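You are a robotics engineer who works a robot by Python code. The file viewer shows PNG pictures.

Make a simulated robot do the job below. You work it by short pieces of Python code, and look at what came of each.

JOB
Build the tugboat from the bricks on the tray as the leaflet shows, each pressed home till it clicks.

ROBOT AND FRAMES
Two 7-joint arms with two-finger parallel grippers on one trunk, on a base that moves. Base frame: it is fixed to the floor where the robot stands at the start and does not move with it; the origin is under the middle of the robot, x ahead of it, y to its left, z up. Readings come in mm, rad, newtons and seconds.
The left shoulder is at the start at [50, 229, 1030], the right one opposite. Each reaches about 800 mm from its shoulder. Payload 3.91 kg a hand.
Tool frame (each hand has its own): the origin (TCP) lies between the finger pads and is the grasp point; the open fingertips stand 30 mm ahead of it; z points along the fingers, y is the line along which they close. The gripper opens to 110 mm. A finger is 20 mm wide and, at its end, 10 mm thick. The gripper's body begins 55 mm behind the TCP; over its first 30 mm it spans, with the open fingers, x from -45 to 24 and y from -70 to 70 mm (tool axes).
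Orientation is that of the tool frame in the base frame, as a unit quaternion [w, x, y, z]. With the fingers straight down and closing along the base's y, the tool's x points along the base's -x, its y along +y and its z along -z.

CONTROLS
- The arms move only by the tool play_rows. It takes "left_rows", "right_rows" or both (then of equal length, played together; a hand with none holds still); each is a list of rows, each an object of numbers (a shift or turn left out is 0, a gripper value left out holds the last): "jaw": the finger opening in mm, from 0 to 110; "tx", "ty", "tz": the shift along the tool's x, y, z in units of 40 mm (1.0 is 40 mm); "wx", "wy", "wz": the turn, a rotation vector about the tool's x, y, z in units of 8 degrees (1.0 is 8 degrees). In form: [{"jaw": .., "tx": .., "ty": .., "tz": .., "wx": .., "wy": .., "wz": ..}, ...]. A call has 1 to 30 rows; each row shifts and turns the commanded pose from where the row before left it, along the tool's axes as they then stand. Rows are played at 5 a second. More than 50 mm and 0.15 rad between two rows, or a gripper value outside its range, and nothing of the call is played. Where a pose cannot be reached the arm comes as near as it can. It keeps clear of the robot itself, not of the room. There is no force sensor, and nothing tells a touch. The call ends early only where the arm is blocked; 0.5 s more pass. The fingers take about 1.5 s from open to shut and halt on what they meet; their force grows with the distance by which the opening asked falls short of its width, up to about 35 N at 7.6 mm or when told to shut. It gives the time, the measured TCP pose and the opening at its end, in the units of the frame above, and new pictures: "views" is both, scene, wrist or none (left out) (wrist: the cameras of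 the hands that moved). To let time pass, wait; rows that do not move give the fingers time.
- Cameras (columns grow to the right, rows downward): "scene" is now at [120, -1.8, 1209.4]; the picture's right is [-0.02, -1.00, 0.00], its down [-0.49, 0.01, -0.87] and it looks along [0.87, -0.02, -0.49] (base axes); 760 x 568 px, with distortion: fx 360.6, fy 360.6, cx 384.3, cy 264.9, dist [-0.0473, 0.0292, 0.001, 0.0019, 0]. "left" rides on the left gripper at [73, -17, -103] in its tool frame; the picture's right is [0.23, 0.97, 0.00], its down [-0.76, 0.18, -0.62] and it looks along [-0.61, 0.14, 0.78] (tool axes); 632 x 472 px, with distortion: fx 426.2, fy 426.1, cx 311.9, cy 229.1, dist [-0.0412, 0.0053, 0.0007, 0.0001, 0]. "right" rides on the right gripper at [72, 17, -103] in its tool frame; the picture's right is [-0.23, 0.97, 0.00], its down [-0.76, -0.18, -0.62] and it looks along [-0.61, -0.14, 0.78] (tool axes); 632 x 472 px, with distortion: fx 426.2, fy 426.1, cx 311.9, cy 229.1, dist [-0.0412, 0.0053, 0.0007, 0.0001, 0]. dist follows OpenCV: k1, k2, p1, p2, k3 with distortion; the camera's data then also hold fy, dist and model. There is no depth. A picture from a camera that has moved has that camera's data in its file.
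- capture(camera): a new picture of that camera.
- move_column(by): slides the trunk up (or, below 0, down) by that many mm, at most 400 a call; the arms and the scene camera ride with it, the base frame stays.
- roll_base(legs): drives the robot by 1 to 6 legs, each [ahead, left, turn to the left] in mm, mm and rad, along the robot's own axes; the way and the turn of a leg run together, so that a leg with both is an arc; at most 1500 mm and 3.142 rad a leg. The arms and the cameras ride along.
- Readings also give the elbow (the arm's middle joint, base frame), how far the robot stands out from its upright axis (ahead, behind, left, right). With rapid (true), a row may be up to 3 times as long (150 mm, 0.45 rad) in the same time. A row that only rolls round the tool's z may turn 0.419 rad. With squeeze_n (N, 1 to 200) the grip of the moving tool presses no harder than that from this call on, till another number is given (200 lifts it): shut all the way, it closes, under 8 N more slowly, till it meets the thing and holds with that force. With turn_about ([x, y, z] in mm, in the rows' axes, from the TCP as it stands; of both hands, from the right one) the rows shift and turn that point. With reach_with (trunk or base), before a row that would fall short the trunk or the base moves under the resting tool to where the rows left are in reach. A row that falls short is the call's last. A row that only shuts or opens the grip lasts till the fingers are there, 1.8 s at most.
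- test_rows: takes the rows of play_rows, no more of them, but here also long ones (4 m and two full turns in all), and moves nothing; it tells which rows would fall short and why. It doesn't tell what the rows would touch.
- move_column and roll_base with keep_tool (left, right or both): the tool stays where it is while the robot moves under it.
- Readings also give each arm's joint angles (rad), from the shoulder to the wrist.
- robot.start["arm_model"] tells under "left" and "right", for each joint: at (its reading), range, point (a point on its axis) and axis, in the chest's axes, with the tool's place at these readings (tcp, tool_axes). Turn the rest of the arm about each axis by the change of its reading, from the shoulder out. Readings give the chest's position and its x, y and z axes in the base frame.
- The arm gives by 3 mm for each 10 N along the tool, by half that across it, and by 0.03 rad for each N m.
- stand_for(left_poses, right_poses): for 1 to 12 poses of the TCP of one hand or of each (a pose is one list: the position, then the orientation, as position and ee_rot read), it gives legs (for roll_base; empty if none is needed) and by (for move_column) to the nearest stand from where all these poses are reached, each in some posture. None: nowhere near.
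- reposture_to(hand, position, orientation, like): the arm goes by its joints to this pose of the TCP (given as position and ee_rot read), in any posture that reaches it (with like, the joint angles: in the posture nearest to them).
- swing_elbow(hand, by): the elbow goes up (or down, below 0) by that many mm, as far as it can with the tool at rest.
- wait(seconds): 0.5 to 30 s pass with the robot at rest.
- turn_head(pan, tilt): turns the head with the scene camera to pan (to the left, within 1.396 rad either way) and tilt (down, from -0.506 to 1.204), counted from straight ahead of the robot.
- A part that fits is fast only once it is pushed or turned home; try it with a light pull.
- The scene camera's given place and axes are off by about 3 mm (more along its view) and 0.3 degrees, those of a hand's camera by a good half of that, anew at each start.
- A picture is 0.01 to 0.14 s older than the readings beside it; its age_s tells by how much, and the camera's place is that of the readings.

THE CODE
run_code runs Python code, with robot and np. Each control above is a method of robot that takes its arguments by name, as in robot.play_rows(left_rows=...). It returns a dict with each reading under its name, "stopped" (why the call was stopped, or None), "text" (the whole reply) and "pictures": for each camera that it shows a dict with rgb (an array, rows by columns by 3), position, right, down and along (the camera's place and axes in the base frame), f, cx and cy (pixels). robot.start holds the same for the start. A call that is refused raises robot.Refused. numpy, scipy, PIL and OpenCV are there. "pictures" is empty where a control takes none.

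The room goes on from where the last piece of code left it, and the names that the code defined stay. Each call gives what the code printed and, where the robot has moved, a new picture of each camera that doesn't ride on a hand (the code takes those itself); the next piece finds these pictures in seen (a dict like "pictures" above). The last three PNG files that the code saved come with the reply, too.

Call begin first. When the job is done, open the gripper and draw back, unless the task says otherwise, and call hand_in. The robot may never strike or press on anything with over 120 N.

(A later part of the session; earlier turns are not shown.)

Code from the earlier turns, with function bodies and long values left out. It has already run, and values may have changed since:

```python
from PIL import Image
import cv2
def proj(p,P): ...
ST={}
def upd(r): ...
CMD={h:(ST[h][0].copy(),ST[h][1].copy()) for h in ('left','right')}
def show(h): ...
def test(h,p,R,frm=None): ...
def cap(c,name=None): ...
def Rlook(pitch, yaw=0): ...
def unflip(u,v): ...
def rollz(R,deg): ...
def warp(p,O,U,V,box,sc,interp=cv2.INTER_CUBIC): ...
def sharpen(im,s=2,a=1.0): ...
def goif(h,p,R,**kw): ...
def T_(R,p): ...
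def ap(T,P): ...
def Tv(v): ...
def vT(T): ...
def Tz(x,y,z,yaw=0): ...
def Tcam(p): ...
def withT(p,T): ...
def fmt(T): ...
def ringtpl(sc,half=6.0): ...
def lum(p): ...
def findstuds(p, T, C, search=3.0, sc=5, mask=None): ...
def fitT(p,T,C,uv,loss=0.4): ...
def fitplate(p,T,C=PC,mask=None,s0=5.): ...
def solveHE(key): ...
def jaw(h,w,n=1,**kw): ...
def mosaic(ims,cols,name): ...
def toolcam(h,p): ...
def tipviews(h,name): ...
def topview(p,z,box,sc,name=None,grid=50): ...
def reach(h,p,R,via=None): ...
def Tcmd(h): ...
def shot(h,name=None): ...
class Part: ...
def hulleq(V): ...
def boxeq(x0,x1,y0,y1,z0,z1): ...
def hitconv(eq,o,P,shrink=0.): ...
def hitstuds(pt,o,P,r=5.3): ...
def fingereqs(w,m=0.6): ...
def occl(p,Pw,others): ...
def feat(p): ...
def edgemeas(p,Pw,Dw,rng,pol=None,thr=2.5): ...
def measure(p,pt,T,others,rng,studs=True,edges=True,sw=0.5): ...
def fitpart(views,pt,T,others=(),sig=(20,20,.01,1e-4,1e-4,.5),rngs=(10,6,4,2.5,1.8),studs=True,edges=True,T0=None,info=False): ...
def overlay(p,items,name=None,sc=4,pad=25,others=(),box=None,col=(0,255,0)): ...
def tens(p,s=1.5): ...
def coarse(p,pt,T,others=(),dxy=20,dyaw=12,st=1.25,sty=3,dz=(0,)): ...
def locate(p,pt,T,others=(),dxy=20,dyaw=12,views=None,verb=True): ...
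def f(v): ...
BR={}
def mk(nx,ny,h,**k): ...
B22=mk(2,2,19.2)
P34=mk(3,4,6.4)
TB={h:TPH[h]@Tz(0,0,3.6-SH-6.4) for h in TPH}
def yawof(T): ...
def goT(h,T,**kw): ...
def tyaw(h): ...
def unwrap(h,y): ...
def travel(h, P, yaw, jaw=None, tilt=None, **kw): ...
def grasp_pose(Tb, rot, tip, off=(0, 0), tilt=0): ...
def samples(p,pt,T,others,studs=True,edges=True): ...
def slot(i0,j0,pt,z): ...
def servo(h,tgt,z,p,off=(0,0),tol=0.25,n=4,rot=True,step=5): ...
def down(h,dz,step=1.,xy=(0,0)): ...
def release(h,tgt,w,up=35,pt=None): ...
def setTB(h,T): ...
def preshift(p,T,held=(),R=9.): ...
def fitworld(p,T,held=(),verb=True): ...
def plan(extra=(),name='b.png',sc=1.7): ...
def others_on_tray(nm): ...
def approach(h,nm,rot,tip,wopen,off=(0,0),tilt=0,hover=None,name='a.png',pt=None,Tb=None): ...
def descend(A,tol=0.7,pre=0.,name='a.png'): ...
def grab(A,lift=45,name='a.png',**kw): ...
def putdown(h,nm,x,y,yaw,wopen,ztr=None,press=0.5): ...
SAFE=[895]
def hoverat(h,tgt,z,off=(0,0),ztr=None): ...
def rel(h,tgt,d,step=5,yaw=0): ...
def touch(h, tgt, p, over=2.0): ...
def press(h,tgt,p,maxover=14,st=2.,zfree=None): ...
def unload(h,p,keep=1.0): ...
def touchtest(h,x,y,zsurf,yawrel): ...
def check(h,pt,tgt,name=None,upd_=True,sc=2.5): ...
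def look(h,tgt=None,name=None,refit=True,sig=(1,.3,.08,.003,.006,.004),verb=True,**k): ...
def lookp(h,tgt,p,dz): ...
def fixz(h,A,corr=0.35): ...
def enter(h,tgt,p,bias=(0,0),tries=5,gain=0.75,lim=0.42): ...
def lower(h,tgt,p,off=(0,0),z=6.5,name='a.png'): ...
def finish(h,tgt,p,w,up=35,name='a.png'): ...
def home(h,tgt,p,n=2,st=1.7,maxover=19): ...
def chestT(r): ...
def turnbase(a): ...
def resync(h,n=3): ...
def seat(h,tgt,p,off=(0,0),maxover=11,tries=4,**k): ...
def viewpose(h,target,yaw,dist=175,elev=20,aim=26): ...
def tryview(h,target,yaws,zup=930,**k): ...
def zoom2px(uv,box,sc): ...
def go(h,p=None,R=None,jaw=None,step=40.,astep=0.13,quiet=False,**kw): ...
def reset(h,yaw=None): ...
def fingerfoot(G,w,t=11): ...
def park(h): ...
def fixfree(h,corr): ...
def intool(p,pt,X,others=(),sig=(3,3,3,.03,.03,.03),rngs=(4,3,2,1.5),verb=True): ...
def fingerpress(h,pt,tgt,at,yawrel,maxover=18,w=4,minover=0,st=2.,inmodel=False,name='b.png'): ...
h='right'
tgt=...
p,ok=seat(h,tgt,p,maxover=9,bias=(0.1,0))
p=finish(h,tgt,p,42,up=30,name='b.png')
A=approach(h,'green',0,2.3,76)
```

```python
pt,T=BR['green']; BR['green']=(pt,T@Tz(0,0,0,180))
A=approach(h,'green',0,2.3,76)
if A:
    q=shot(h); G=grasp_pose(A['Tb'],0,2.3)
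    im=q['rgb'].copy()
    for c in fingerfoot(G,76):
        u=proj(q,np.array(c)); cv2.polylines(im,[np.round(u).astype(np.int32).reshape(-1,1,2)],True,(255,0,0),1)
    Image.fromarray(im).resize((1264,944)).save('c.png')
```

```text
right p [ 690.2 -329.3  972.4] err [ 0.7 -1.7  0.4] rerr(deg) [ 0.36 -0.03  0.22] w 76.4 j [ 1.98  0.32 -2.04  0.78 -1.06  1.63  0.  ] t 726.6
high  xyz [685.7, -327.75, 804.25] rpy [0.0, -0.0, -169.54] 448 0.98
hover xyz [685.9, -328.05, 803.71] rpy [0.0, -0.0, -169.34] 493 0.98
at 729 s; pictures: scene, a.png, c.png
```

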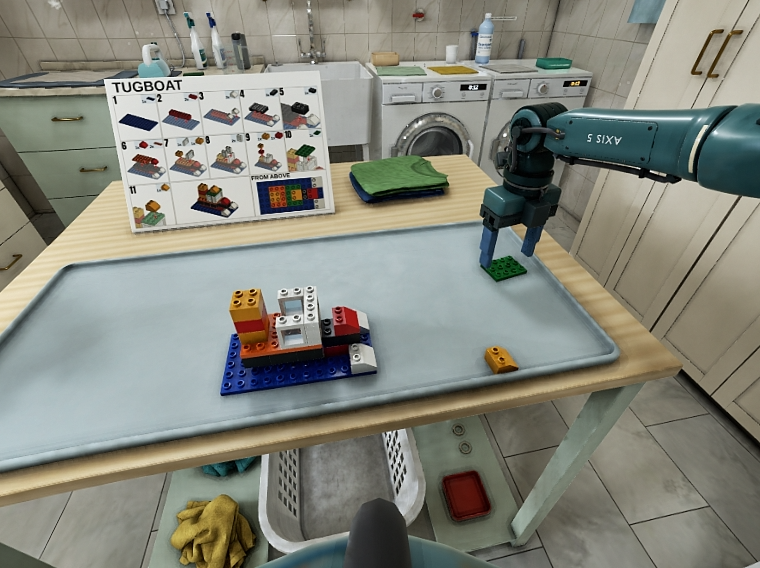

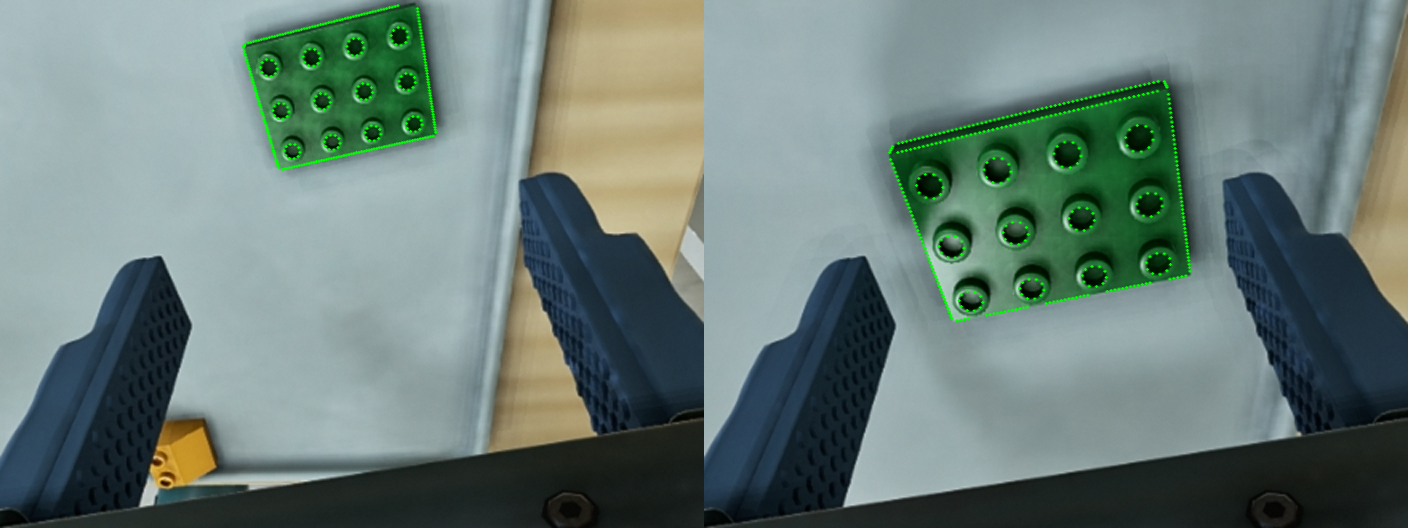

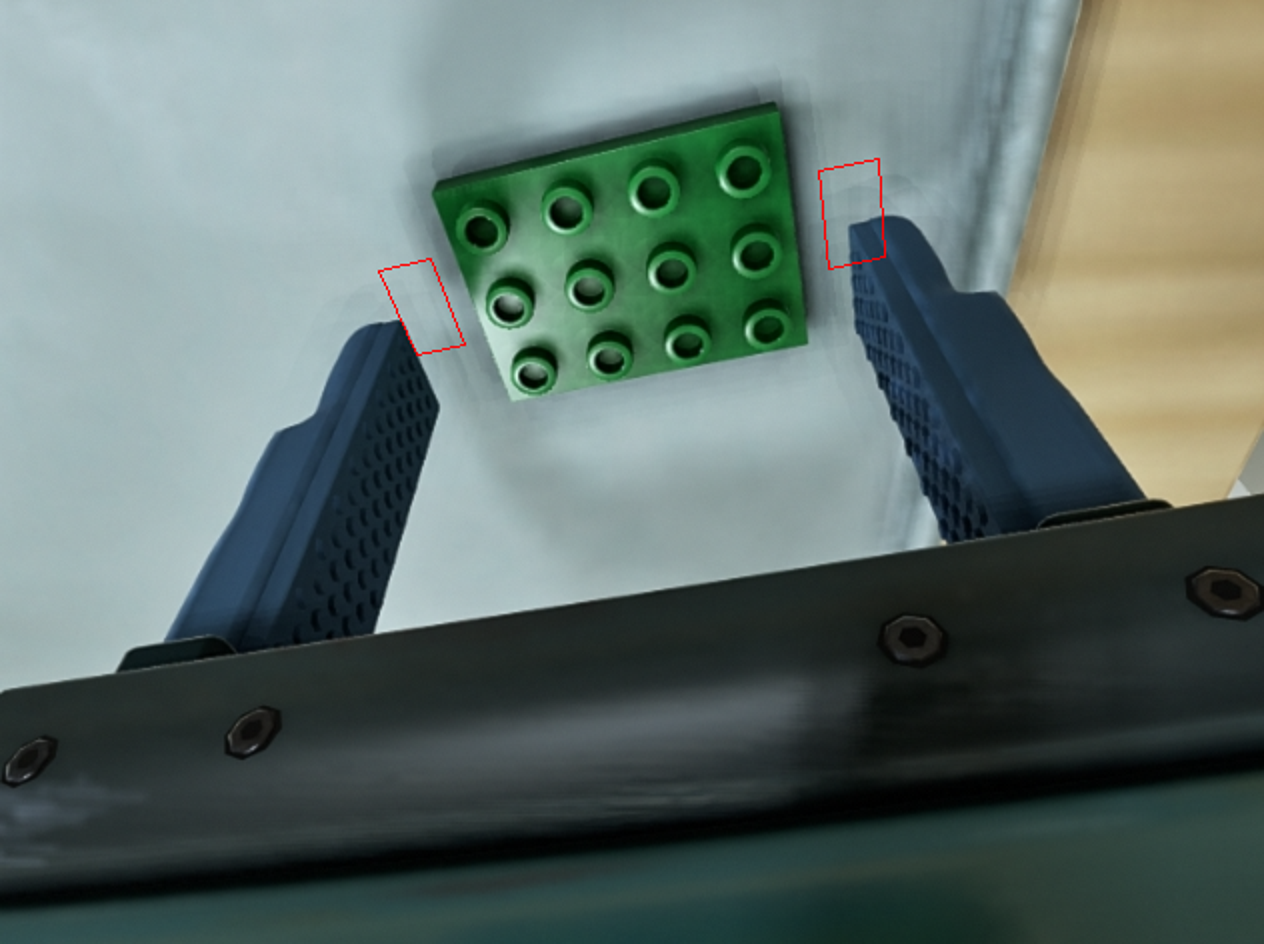

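```python
if A and descend(A,tol=.55,pre=1.5):
    grab(A,lift=60,name='b.png'); fixfree(h,0.0)
    if ST[h+'_w']>58:
        tgt=slot(5,1,P34,89.6); print(fmt(tgt))
        p=hoverat(h,tgt,14)
```

```text
grasp err xyz [0.58, 0.56, -2.98] rpy [-0.0, -0.0, 0.33] 491 0.97
grasp err xyz [0.91, -0.09, 0.12] rpy [0.0, 0.0, -0.17] 488 0.99
grasp err xyz [-0.36, 0.4, 0.23] rpy [0.0, 0.0, -0.15] 494 0.96
width 62.6
in hand xyz [-0.31, -0.18, -32.24] rpy [0.03, -0.1, -0.32] n 449 inl 0.91
width 62.6
held xyz [-0.31, -0.18, -32.24] rpy [0.03, -0.1, -0.32]
xyz [8.0, 0.0, 89.6] rpy [0.0, 0.0, 0.0]
right p [569.4  12.1 966.5] err [ 3.3 -1.8  1.8] rerr(deg) [ 0.02 -0.16  0.29] w 62.6 j [ 2.05 -0.08 -1.76  1.27 -1.05  1.51 -0.46] t 739.0
brick vs slot xyz [1.37, -0.41, 39.04] rpy [0.09, -0.33, 0.09]
world xyz [567.2, 23.31, 803.96] rpy [-0.05, -0.11, -91.3] studs 0 rms 0.00 edges 525 inl 0.94
in hand xyz [-0.39, -0.13, -32.22] rpy [0.01, -0.28, -0.28] n 454 inl 0.97
brick vs slot xyz [-0.28, -0.84, 14.29] rpy [0.06, -0.18, -0.12]
at 740 s; pictures: scene, b.png, a.png
```

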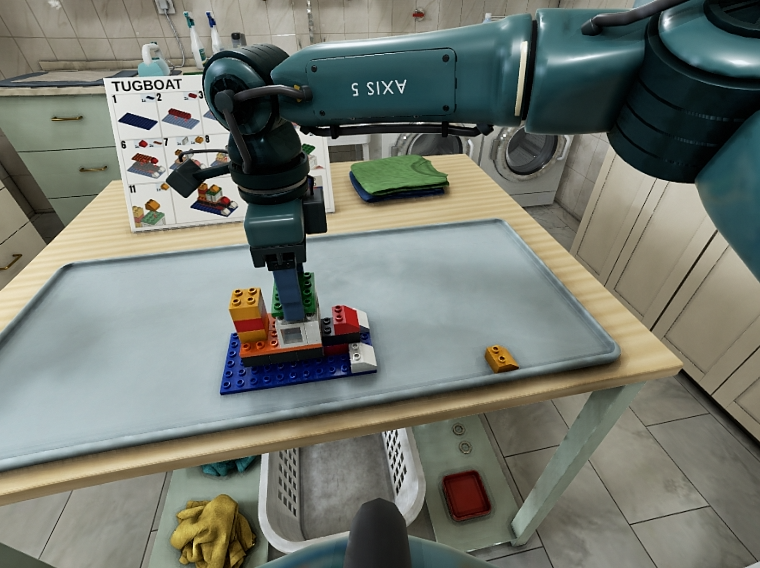

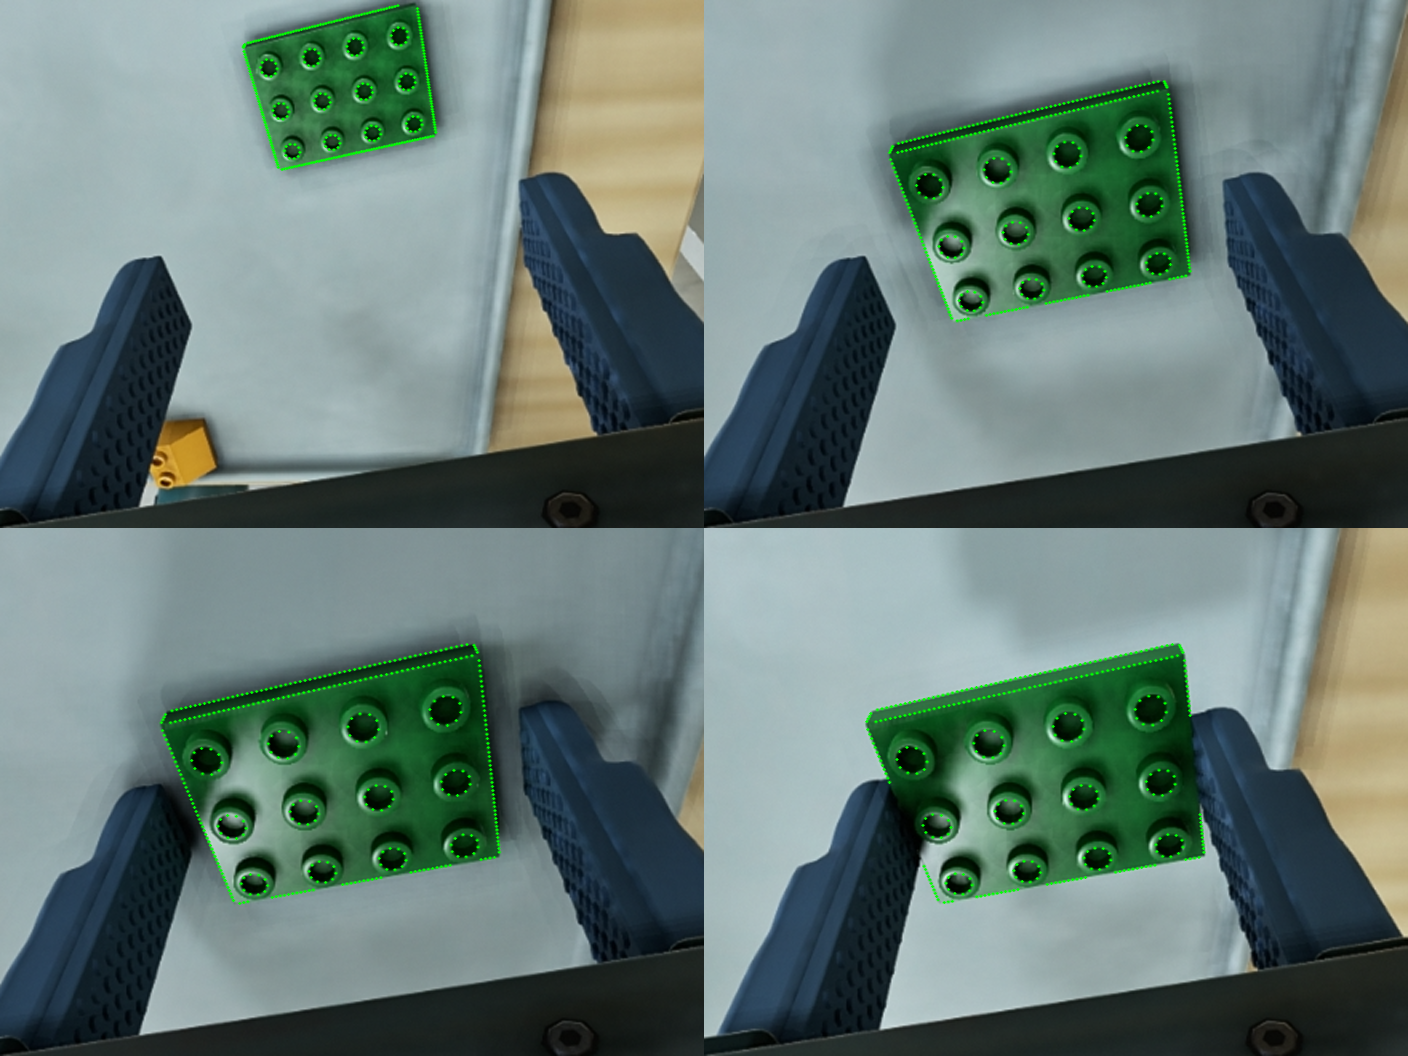

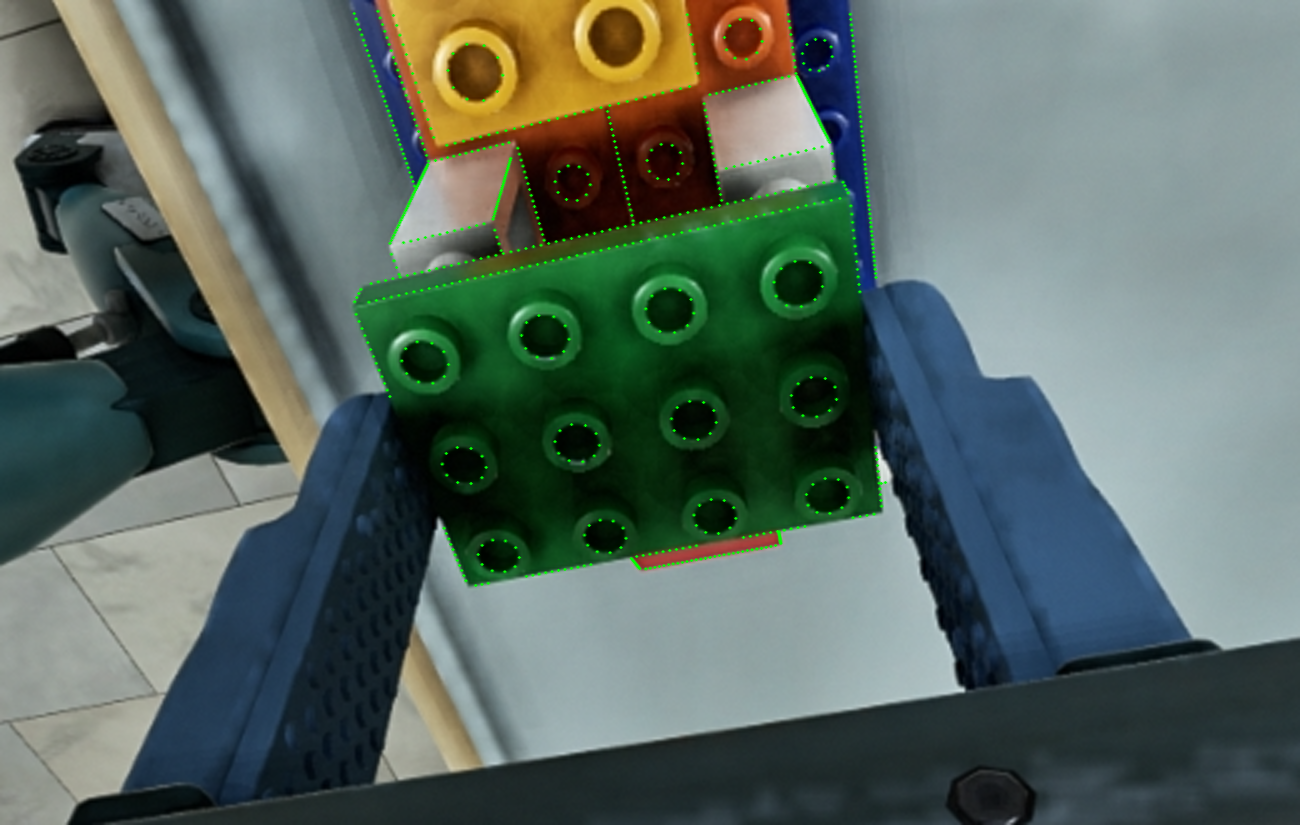

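```python
setTB(h,p['TB']); TB[h][2,3]=p['TB'][2,3]
p=lower(h,tgt,p)
p,ok=enter(h,tgt,p,tries=4,lim=0.35); print(ok)
overlay(p,p['items'],'b.png',sc=2.5,box=(60,0,580,330))
```

```text
world xyz [568.39, 22.91, 804.18] rpy [-0.0, -0.11, -91.19] studs 0 rms 0.00 edges 569 inl 0.96
in hand xyz [-0.36, -0.13, -32.22] rpy [-0.01, -0.32, -0.27] n 454 inl 0.96
brick vs slot xyz [-0.36, -1.12, 6.28] rpy [-0.01, -0.21, -0.09]
brick vs slot xyz [-0.09, -0.1, 6.17] rpy [0.01, -0.18, -0.06]
 touch: brick vs slot xyz [0.16, 0.03, 3.17] rpy [0.01, -0.2, -0.05]
entered
True
at 743 s; pictures: scene, a.png, b.png
```

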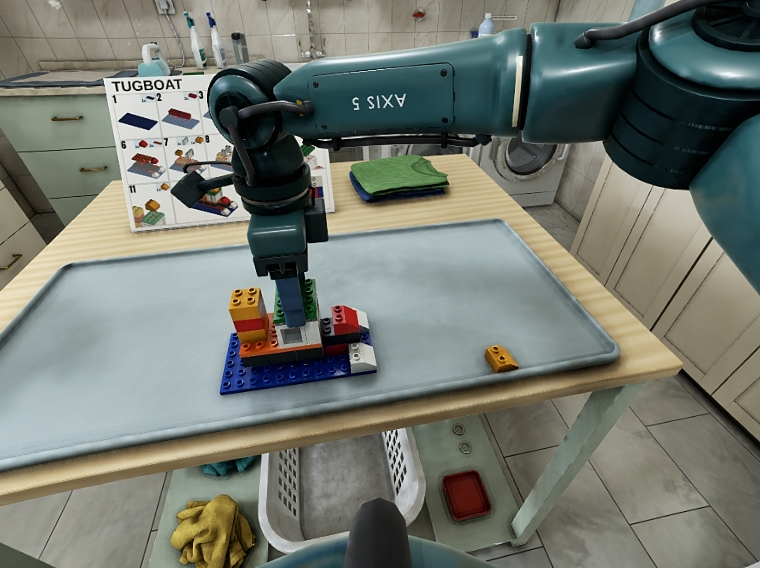

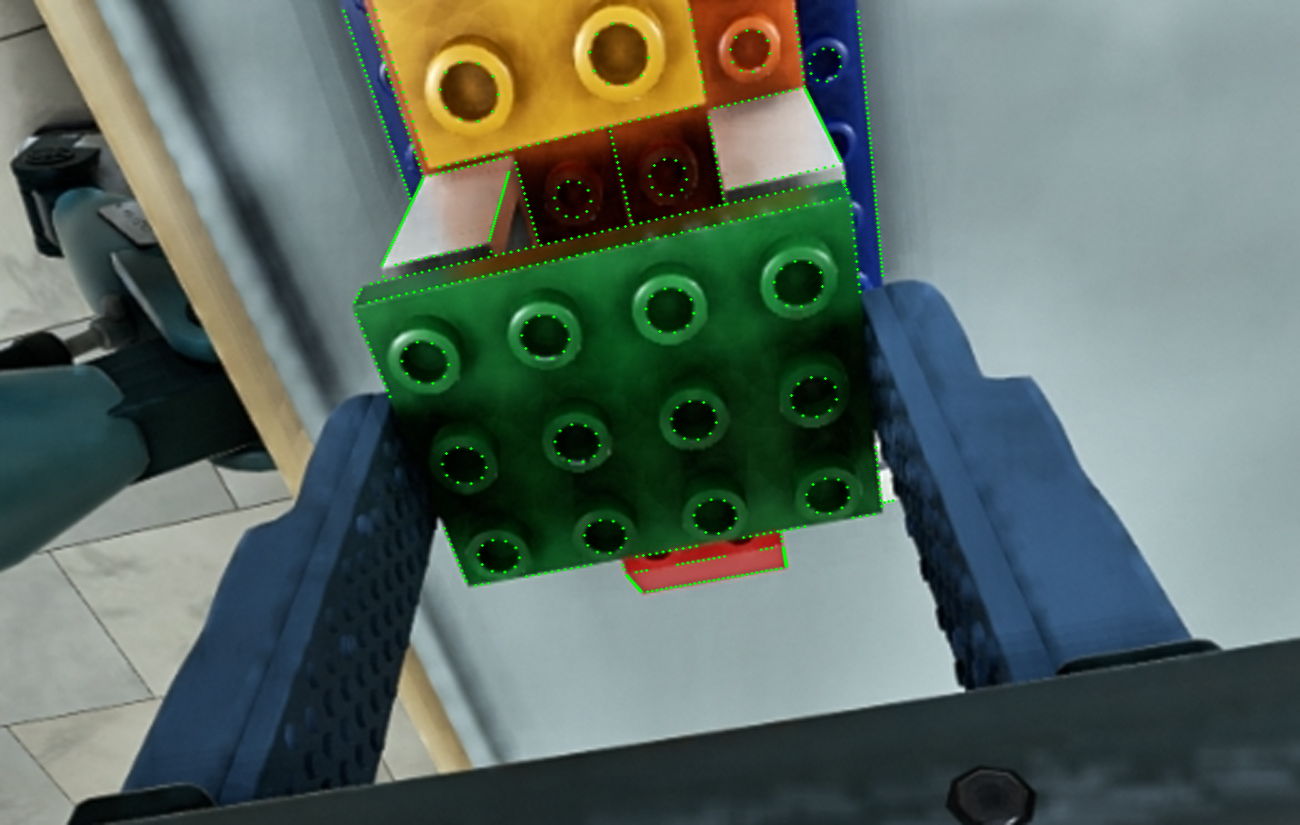

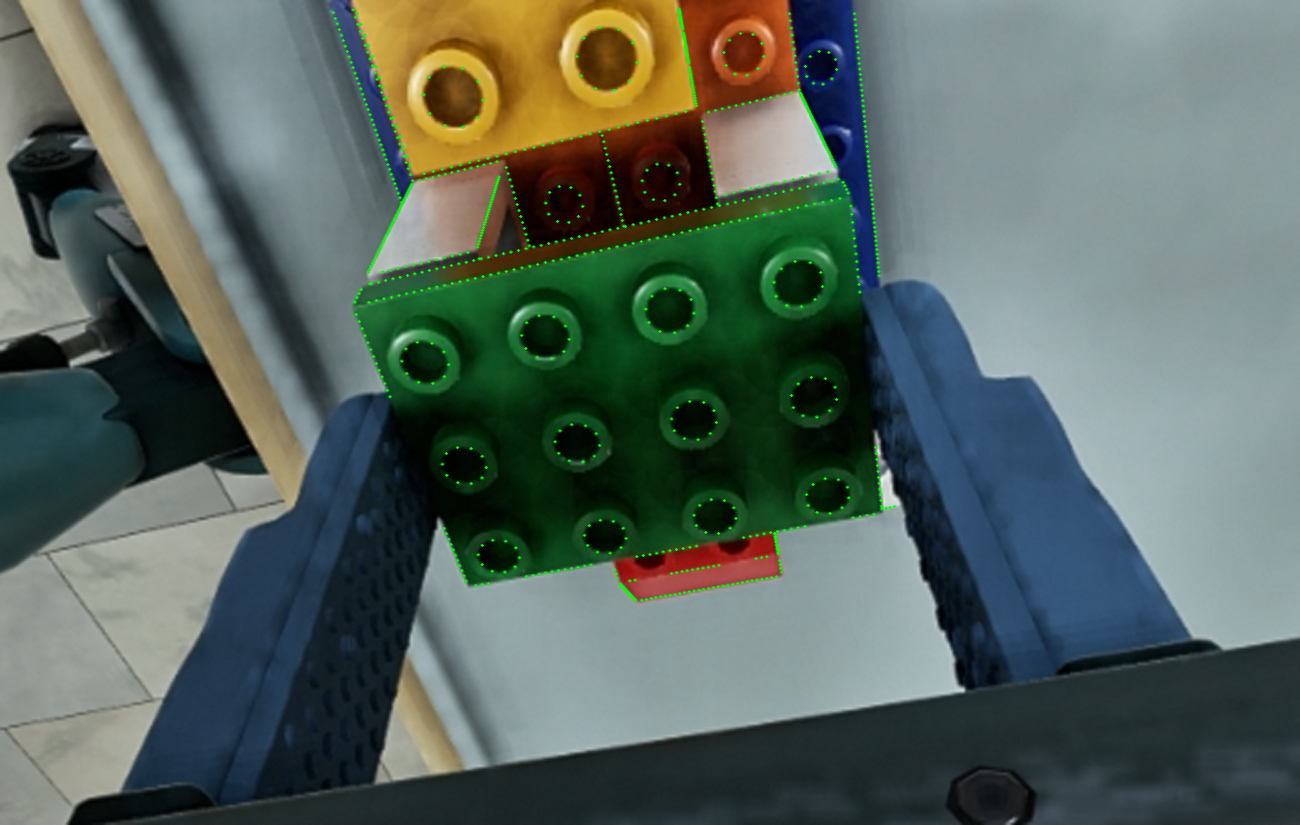

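```python
p,ok=press(h,tgt,p,maxover=13); print(ok)
if ok: p=home(h,tgt,p)
overlay(p,p['items'],'b.png',sc=2.5,box=(60,0,580,330))
```

```text
brick vs slot xyz [0.14, 0.04, 3.03] rpy [0.06, -0.18, -0.05]
     overtravel 2.8 X xyz [-0.39, -0.12, -32.16] rpy [-0.0, -0.29, -0.27]
brick vs slot xyz [0.14, 0.05, 2.88] rpy [0.05, -0.16, -0.06]
     overtravel 4.6 X xyz [-0.39, -0.11, -32.16] rpy [-0.01, -0.28, -0.28]
brick vs slot xyz [0.14, 0.05, 2.69] rpy [0.11, -0.15, -0.07]
     overtravel 6.4 X xyz [-0.39, -0.12, -32.17] rpy [-0.0, -0.29, -0.27]
brick vs slot xyz [0.12, 0.05, 2.61] rpy [0.17, -0.14, -0.1]
     overtravel 8.4 X xyz [-0.39, -0.12, -32.16] rpy [-0.01, -0.3, -0.27]
brick vs slot xyz [0.12, 0.05, 2.44] rpy [0.23, -0.1, -0.12]
     overtravel 10.2 X xyz [-0.39, -0.12, -32.15] rpy [-0.0, -0.3, -0.28]
brick vs slot xyz [0.08, 0.05, 0.54] rpy [0.53, 0.08, -0.11]
     overtravel 10.3 X xyz [-0.43, -0.12, -32.14] rpy [-0.0, -0.27, -0.25]
True
brick vs slot xyz [0.1, 0.06, -0.16] rpy [0.36, -0.05, -0.14]
     overtravel 11.3 X xyz [-0.4, -0.13, -32.14] rpy [-0.01, -0.32, -0.27]
brick vs slot xyz [0.1, 0.05, -0.26] rpy [0.29, -0.08, -0.12]
     overtravel 12.9 X xyz [-0.41, -0.13, -32.13] rpy [-0.0, -0.34, -0.26]
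at 747 s; pictures: scene, b.png
```

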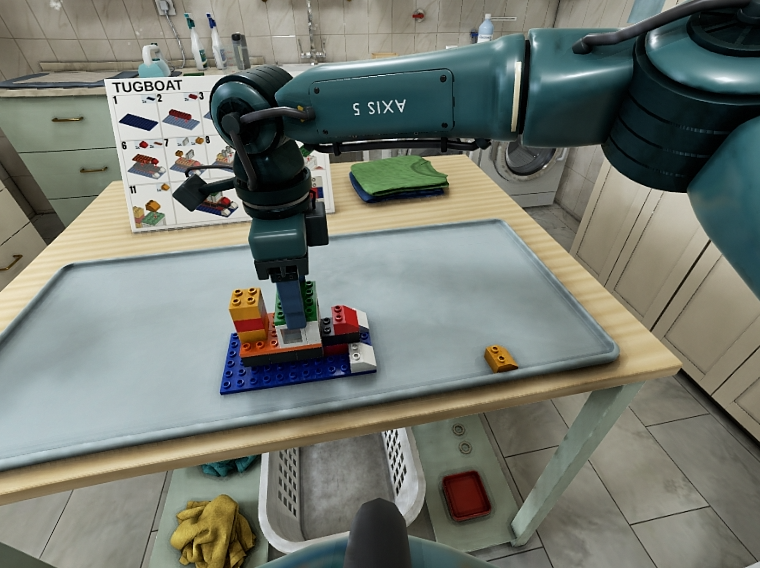

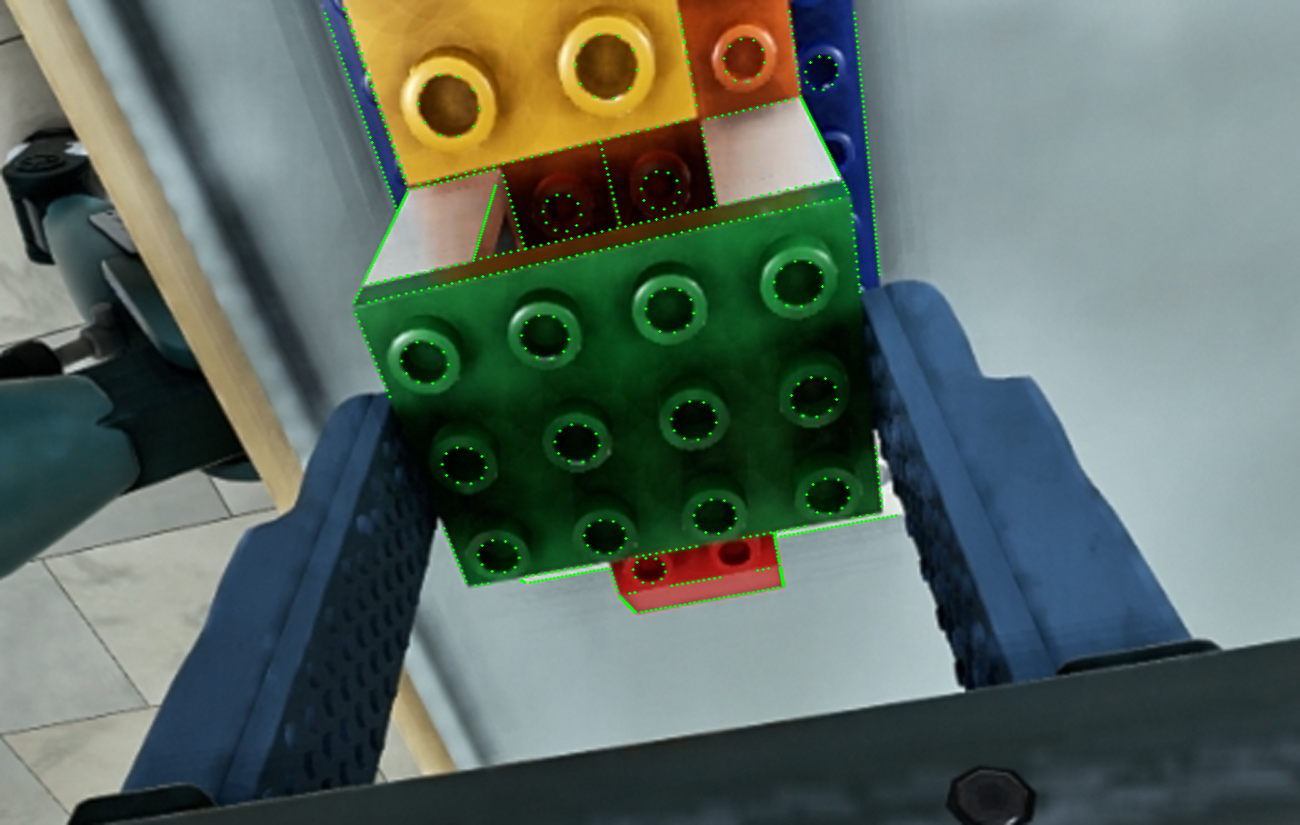

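```python
p=home(h,tgt,p,n=1)
p=finish(h,tgt,p,76,up=35,name='b.png')
go(h,[CMD[h][0][0],CMD[h][0][1],975],step=15)
resync(h,2)
A=approach(h,'yslope',0,14,41,off=(-5,0))
if A:
    q=shot(h); G=grasp_pose(A['Tb'],0,14,off=(-5,0))
    im=q['rgb'].copy()
    for c in fingerfoot(G,41):
        u=proj(q,np.array(c)); cv2.polylines(im,[np.round(u).astype(np.int32).reshape(-1,1,2)],True,(255,0,0),1)
    Image.fromarray(im).resize((1264,944)).save('c.png')
```

```text
brick vs slot xyz [0.12, 0.04, -0.47] rpy [0.15, -0.08, -0.11]
     overtravel 14.3 X xyz [-0.41, -0.12, -32.08] rpy [-0.03, -0.33, -0.23]
brick vs slot xyz [0.08, 0.06, -0.36] rpy [0.18, -0.05, -0.04]
     overtravel 16.0 X xyz [-0.4, -0.12, -31.94] rpy [-0.12, -0.39, -0.13]
world xyz [567.77, 23.87, 803.89] rpy [-0.33, -0.32, -91.1] studs 0 rms 0.00 edges 766 inl 0.89
placed vs slot xyz [0.01, 0.01, -0.24] rpy [0.25, -0.03, -0.07] n 511 inl 0.98
right p [570.   14.9 976.1] err [1.9 0.  1.1] rerr(deg) [ 0.23 -0.46 -0.08] w 76.5 j [ 2.07 -0.09 -1.75  1.25 -1.03  1.52 -0.47] t 752.7
resync right [ 0.9 -0.8  0.7]
right p [ 503.3 -227.5  972.1] err [ 1.2 -0.1  0.1] rerr(deg) [ 0.06 -0.32  0.32] w 40.8 j [ 2.14  0.7  -1.81  1.89 -1.13  1.57 -0.73] t 754.5
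high  xyz [500.57, -232.86, 804.25] rpy [-0.0, -0.0, -85.86] 226 0.98
hover xyz [500.44, -233.4, 805.97] rpy [0.0, -0.0, -85.64] 234 0.88
at 757 s; pictures: scene, b.png, a.png, c.png
```

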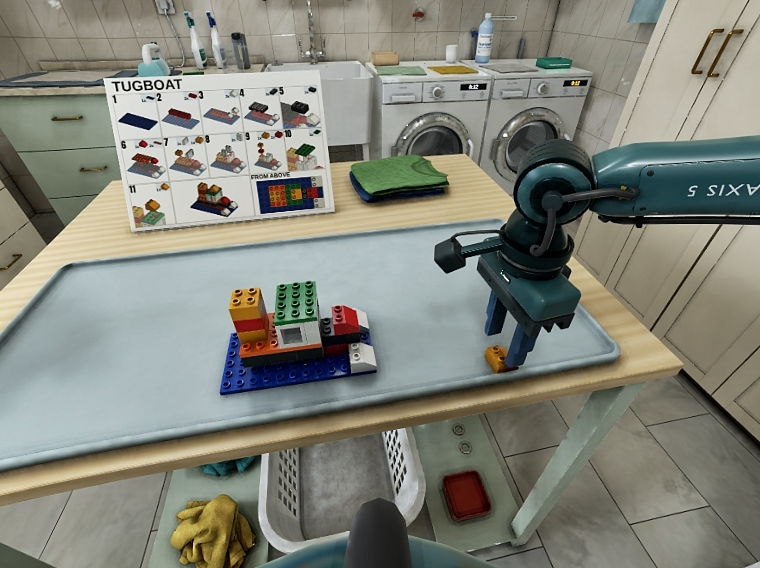

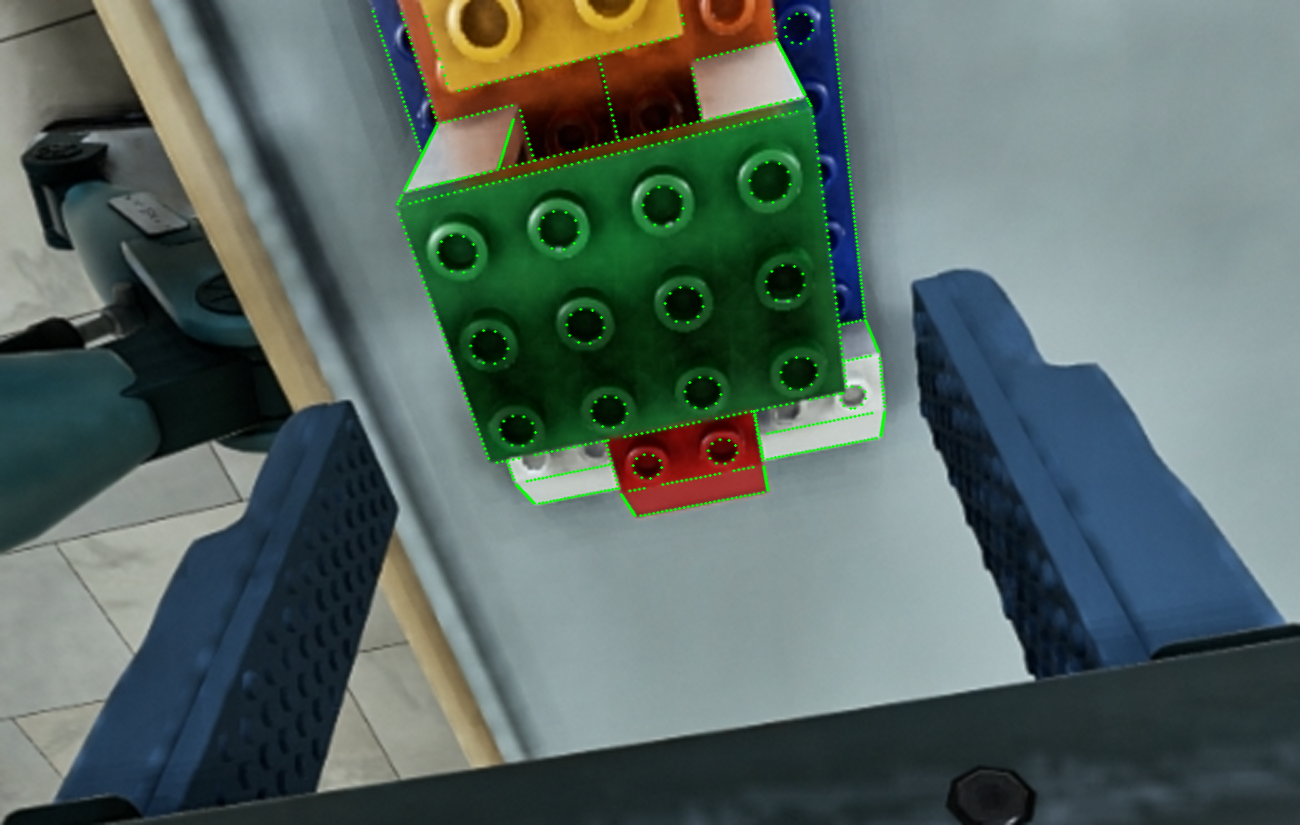

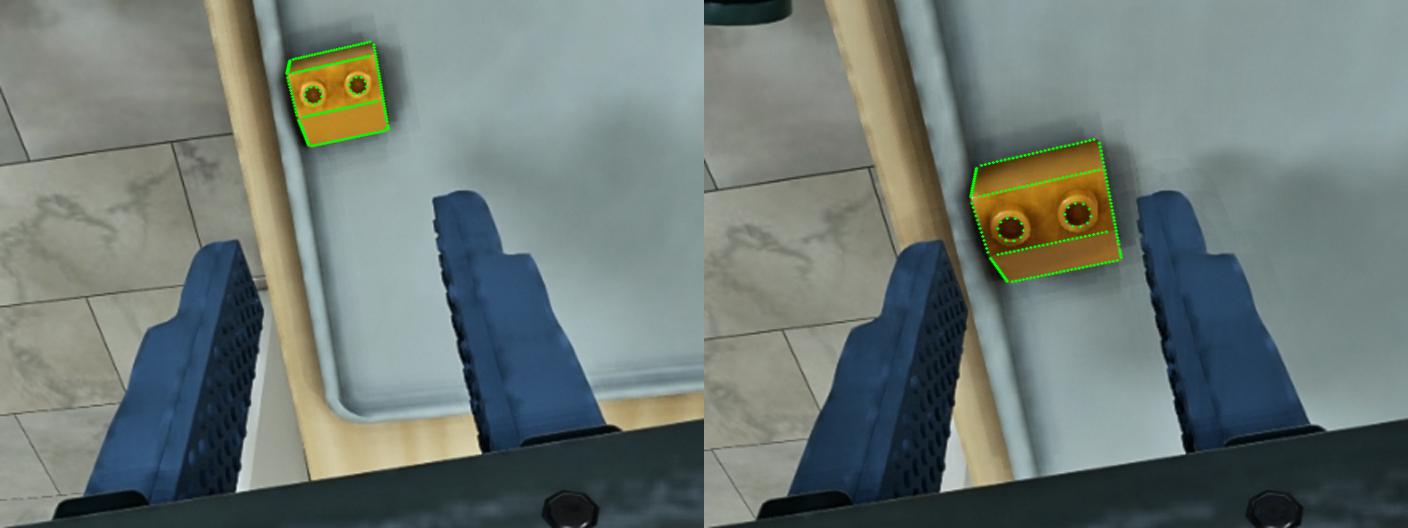

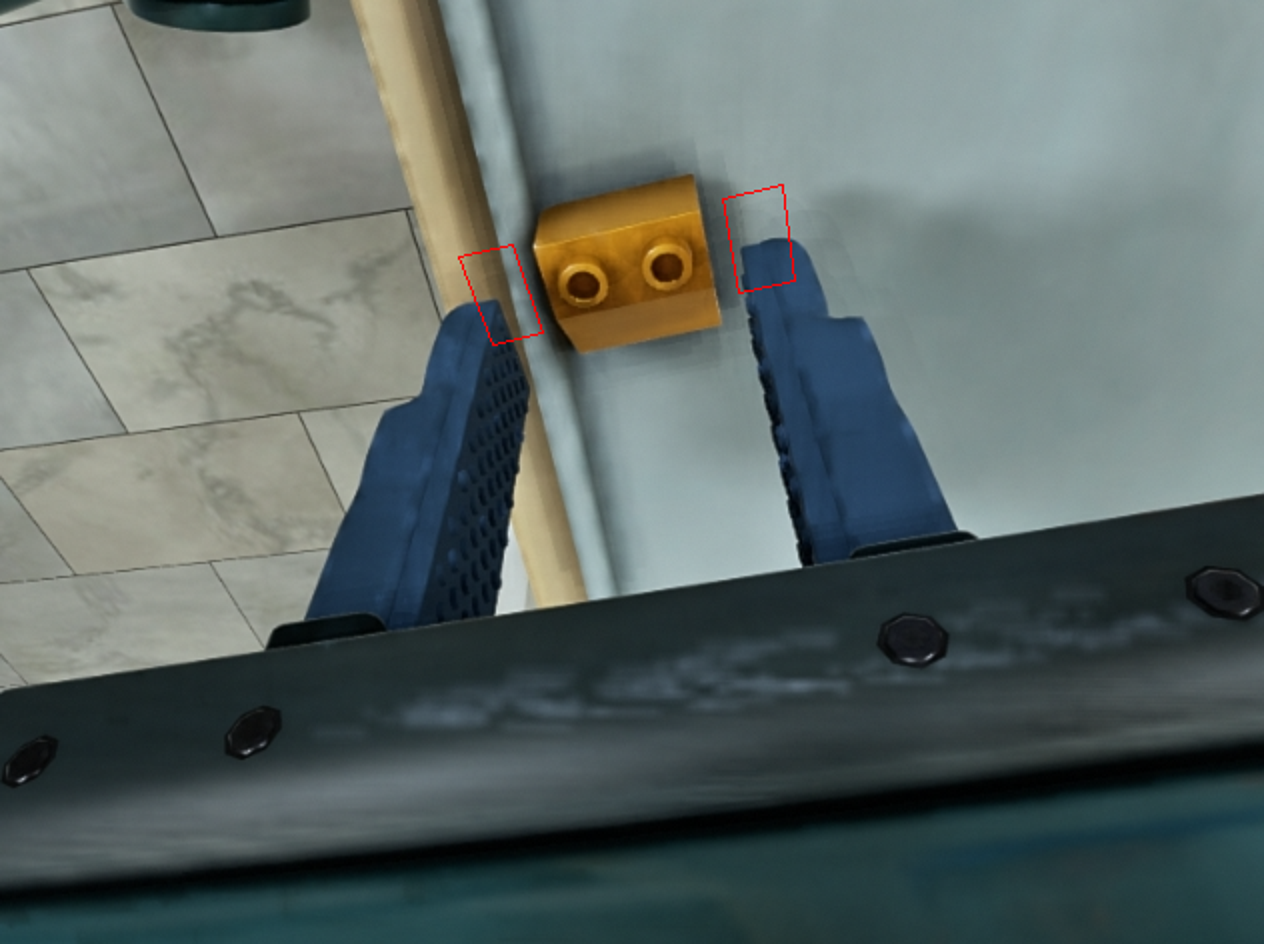

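```python
if A and descend(A,tol=.55,pre=1.5):
    grab(A,lift=45,name='b.png'); fixfree(h,0.2)
show(h)
```

```text
grasp err xyz [0.87, 0.16, -2.07] rpy [-0.0, -0.0, 0.25] 235 0.90
grasp err xyz [-0.44, -0.29, 0.58] rpy [0.0, 0.0, -0.29] 250 0.94
grasp err xyz [0.48, -0.18, -0.22] rpy [0.0, 0.0, 0.16] 235 0.94
width 30.0
in hand xyz [5.47, -0.07, -44.56] rpy [-0.0, -0.01, 0.28] n 180 inl 0.88
width 30.0
held xyz [5.35, -0.05, -44.36] rpy [-0.0, -0.01, 0.28]
right p [ 500.3 -228.   895.5] err [0.1 0.9 0.5] rerr(deg) [-0.16 -0.03 -0.1 ] w 30.0 j [ 2.01  0.72 -1.89  1.98 -1.28  1.42 -0.66] t 762.0
at 762 s; pictures: scene, a.png, b.png
```

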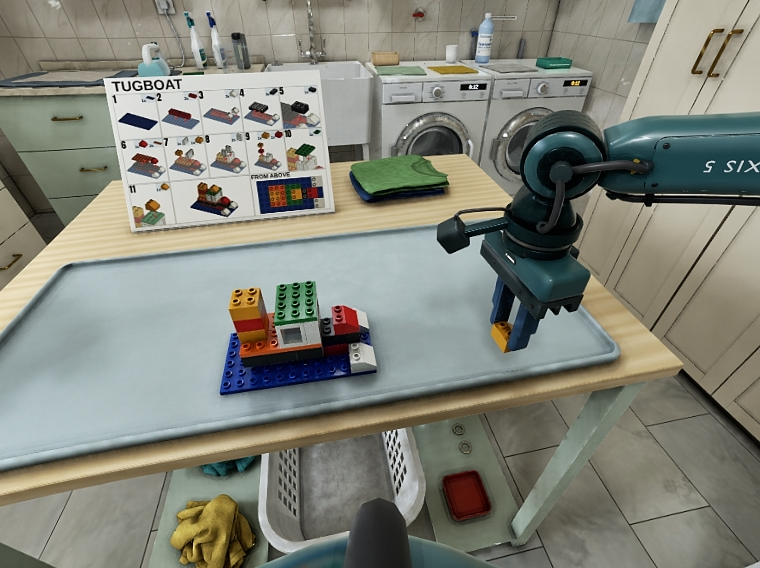

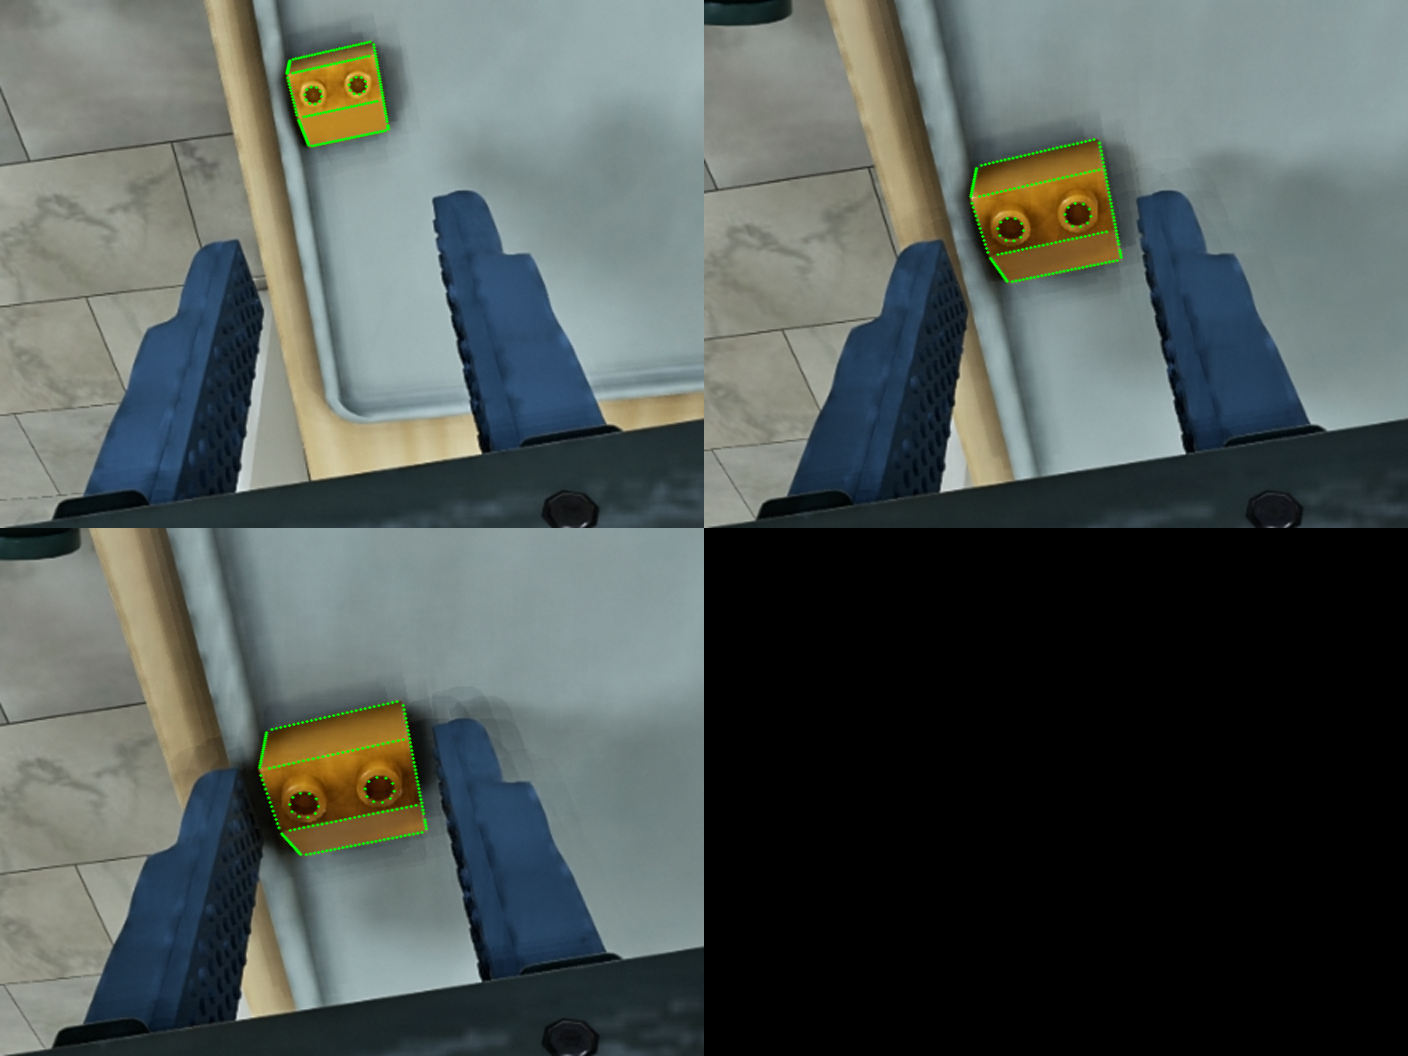

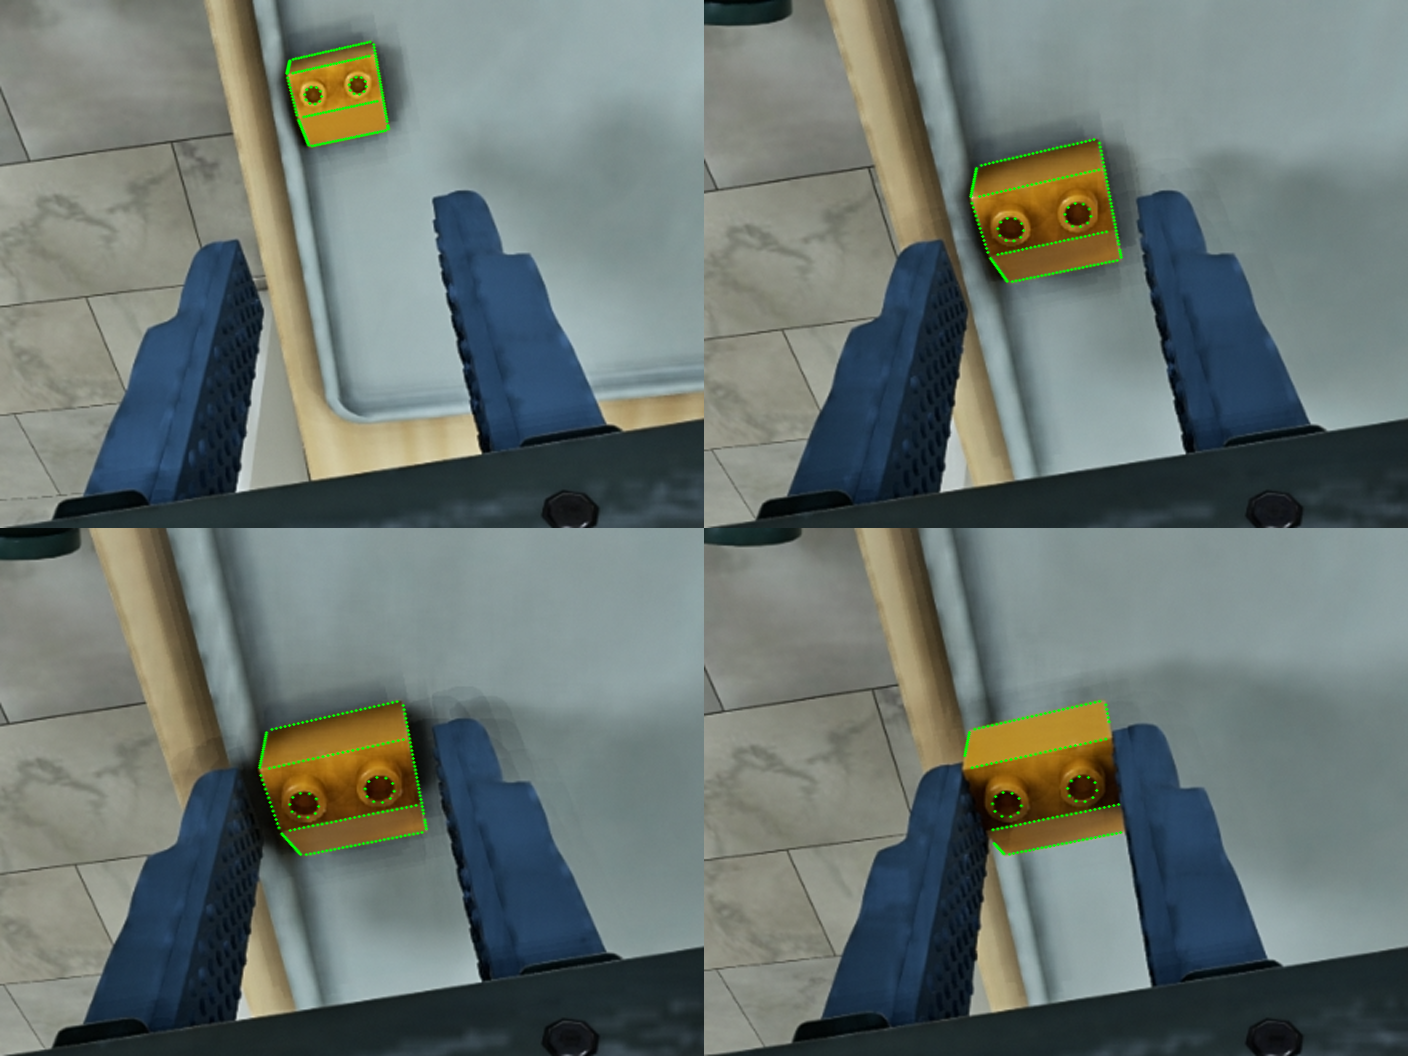

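```python
putdown(h,'yslope',580,-225,-90,44)
SAFE[0]=900
A=approach(h,'yslope',0,8.5,44,off=(-1,0))
SAFE[0]=975
if A and descend(A):
    grab(A,lift=60,name='b.png'); fixfree(h,0.2)
show(h)
```

```text
right p [ 579.4 -217.7  903.3] err [-0.7  2.  -0.3] rerr(deg) [-0.17 -0.02  0.26] w 30.0 j [ 1.96  0.53 -1.88  1.62 -1.24  1.46 -0.75] t 763.7
right p [ 582.7 -217.3  849.5] err [2.6 2.3 2.4] rerr(deg) [-0.15 -0.18  0.33] w 30.0 j [ 1.88  0.52 -1.94  1.65 -1.32  1.35 -0.73] t 765.9
right p [ 580.3 -222.2  897.9] err [ 0.3  1.8 -2.1] rerr(deg) [-0.14 -0.18  0.05] w 44.6 j [ 1.96  0.54 -1.9   1.63 -1.24  1.43 -0.76] t 769.1
high  xyz [580.32, -225.87, 804.25] rpy [0.0, -0.0, -89.83] 230 0.93
hover xyz [580.02, -225.02, 805.82] rpy [0.0, -0.0, -90.19] 230 0.91
grasp err xyz [0.08, -0.61, -0.52] rpy [-0.0, -0.0, 0.21] 235 0.99
width 30.5
in hand xyz [1.1, -0.07, -39.41] rpy [-0.02, -0.14, 0.18] n 187 inl 0.84
width 30.5
held xyz [0.98, -0.04, -39.21] rpy [-0.02, -0.14, 0.18]
right p [ 579.7 -223.7  905.2] err [-0.3  0.3  0.9] rerr(deg) [ 0.12 -0.23  0.24] w 30.5 j [ 1.97  0.54 -1.9   1.62 -1.23  1.45 -0.77] t 774.9
at 775 s; pictures: scene, a.png, b.png
```

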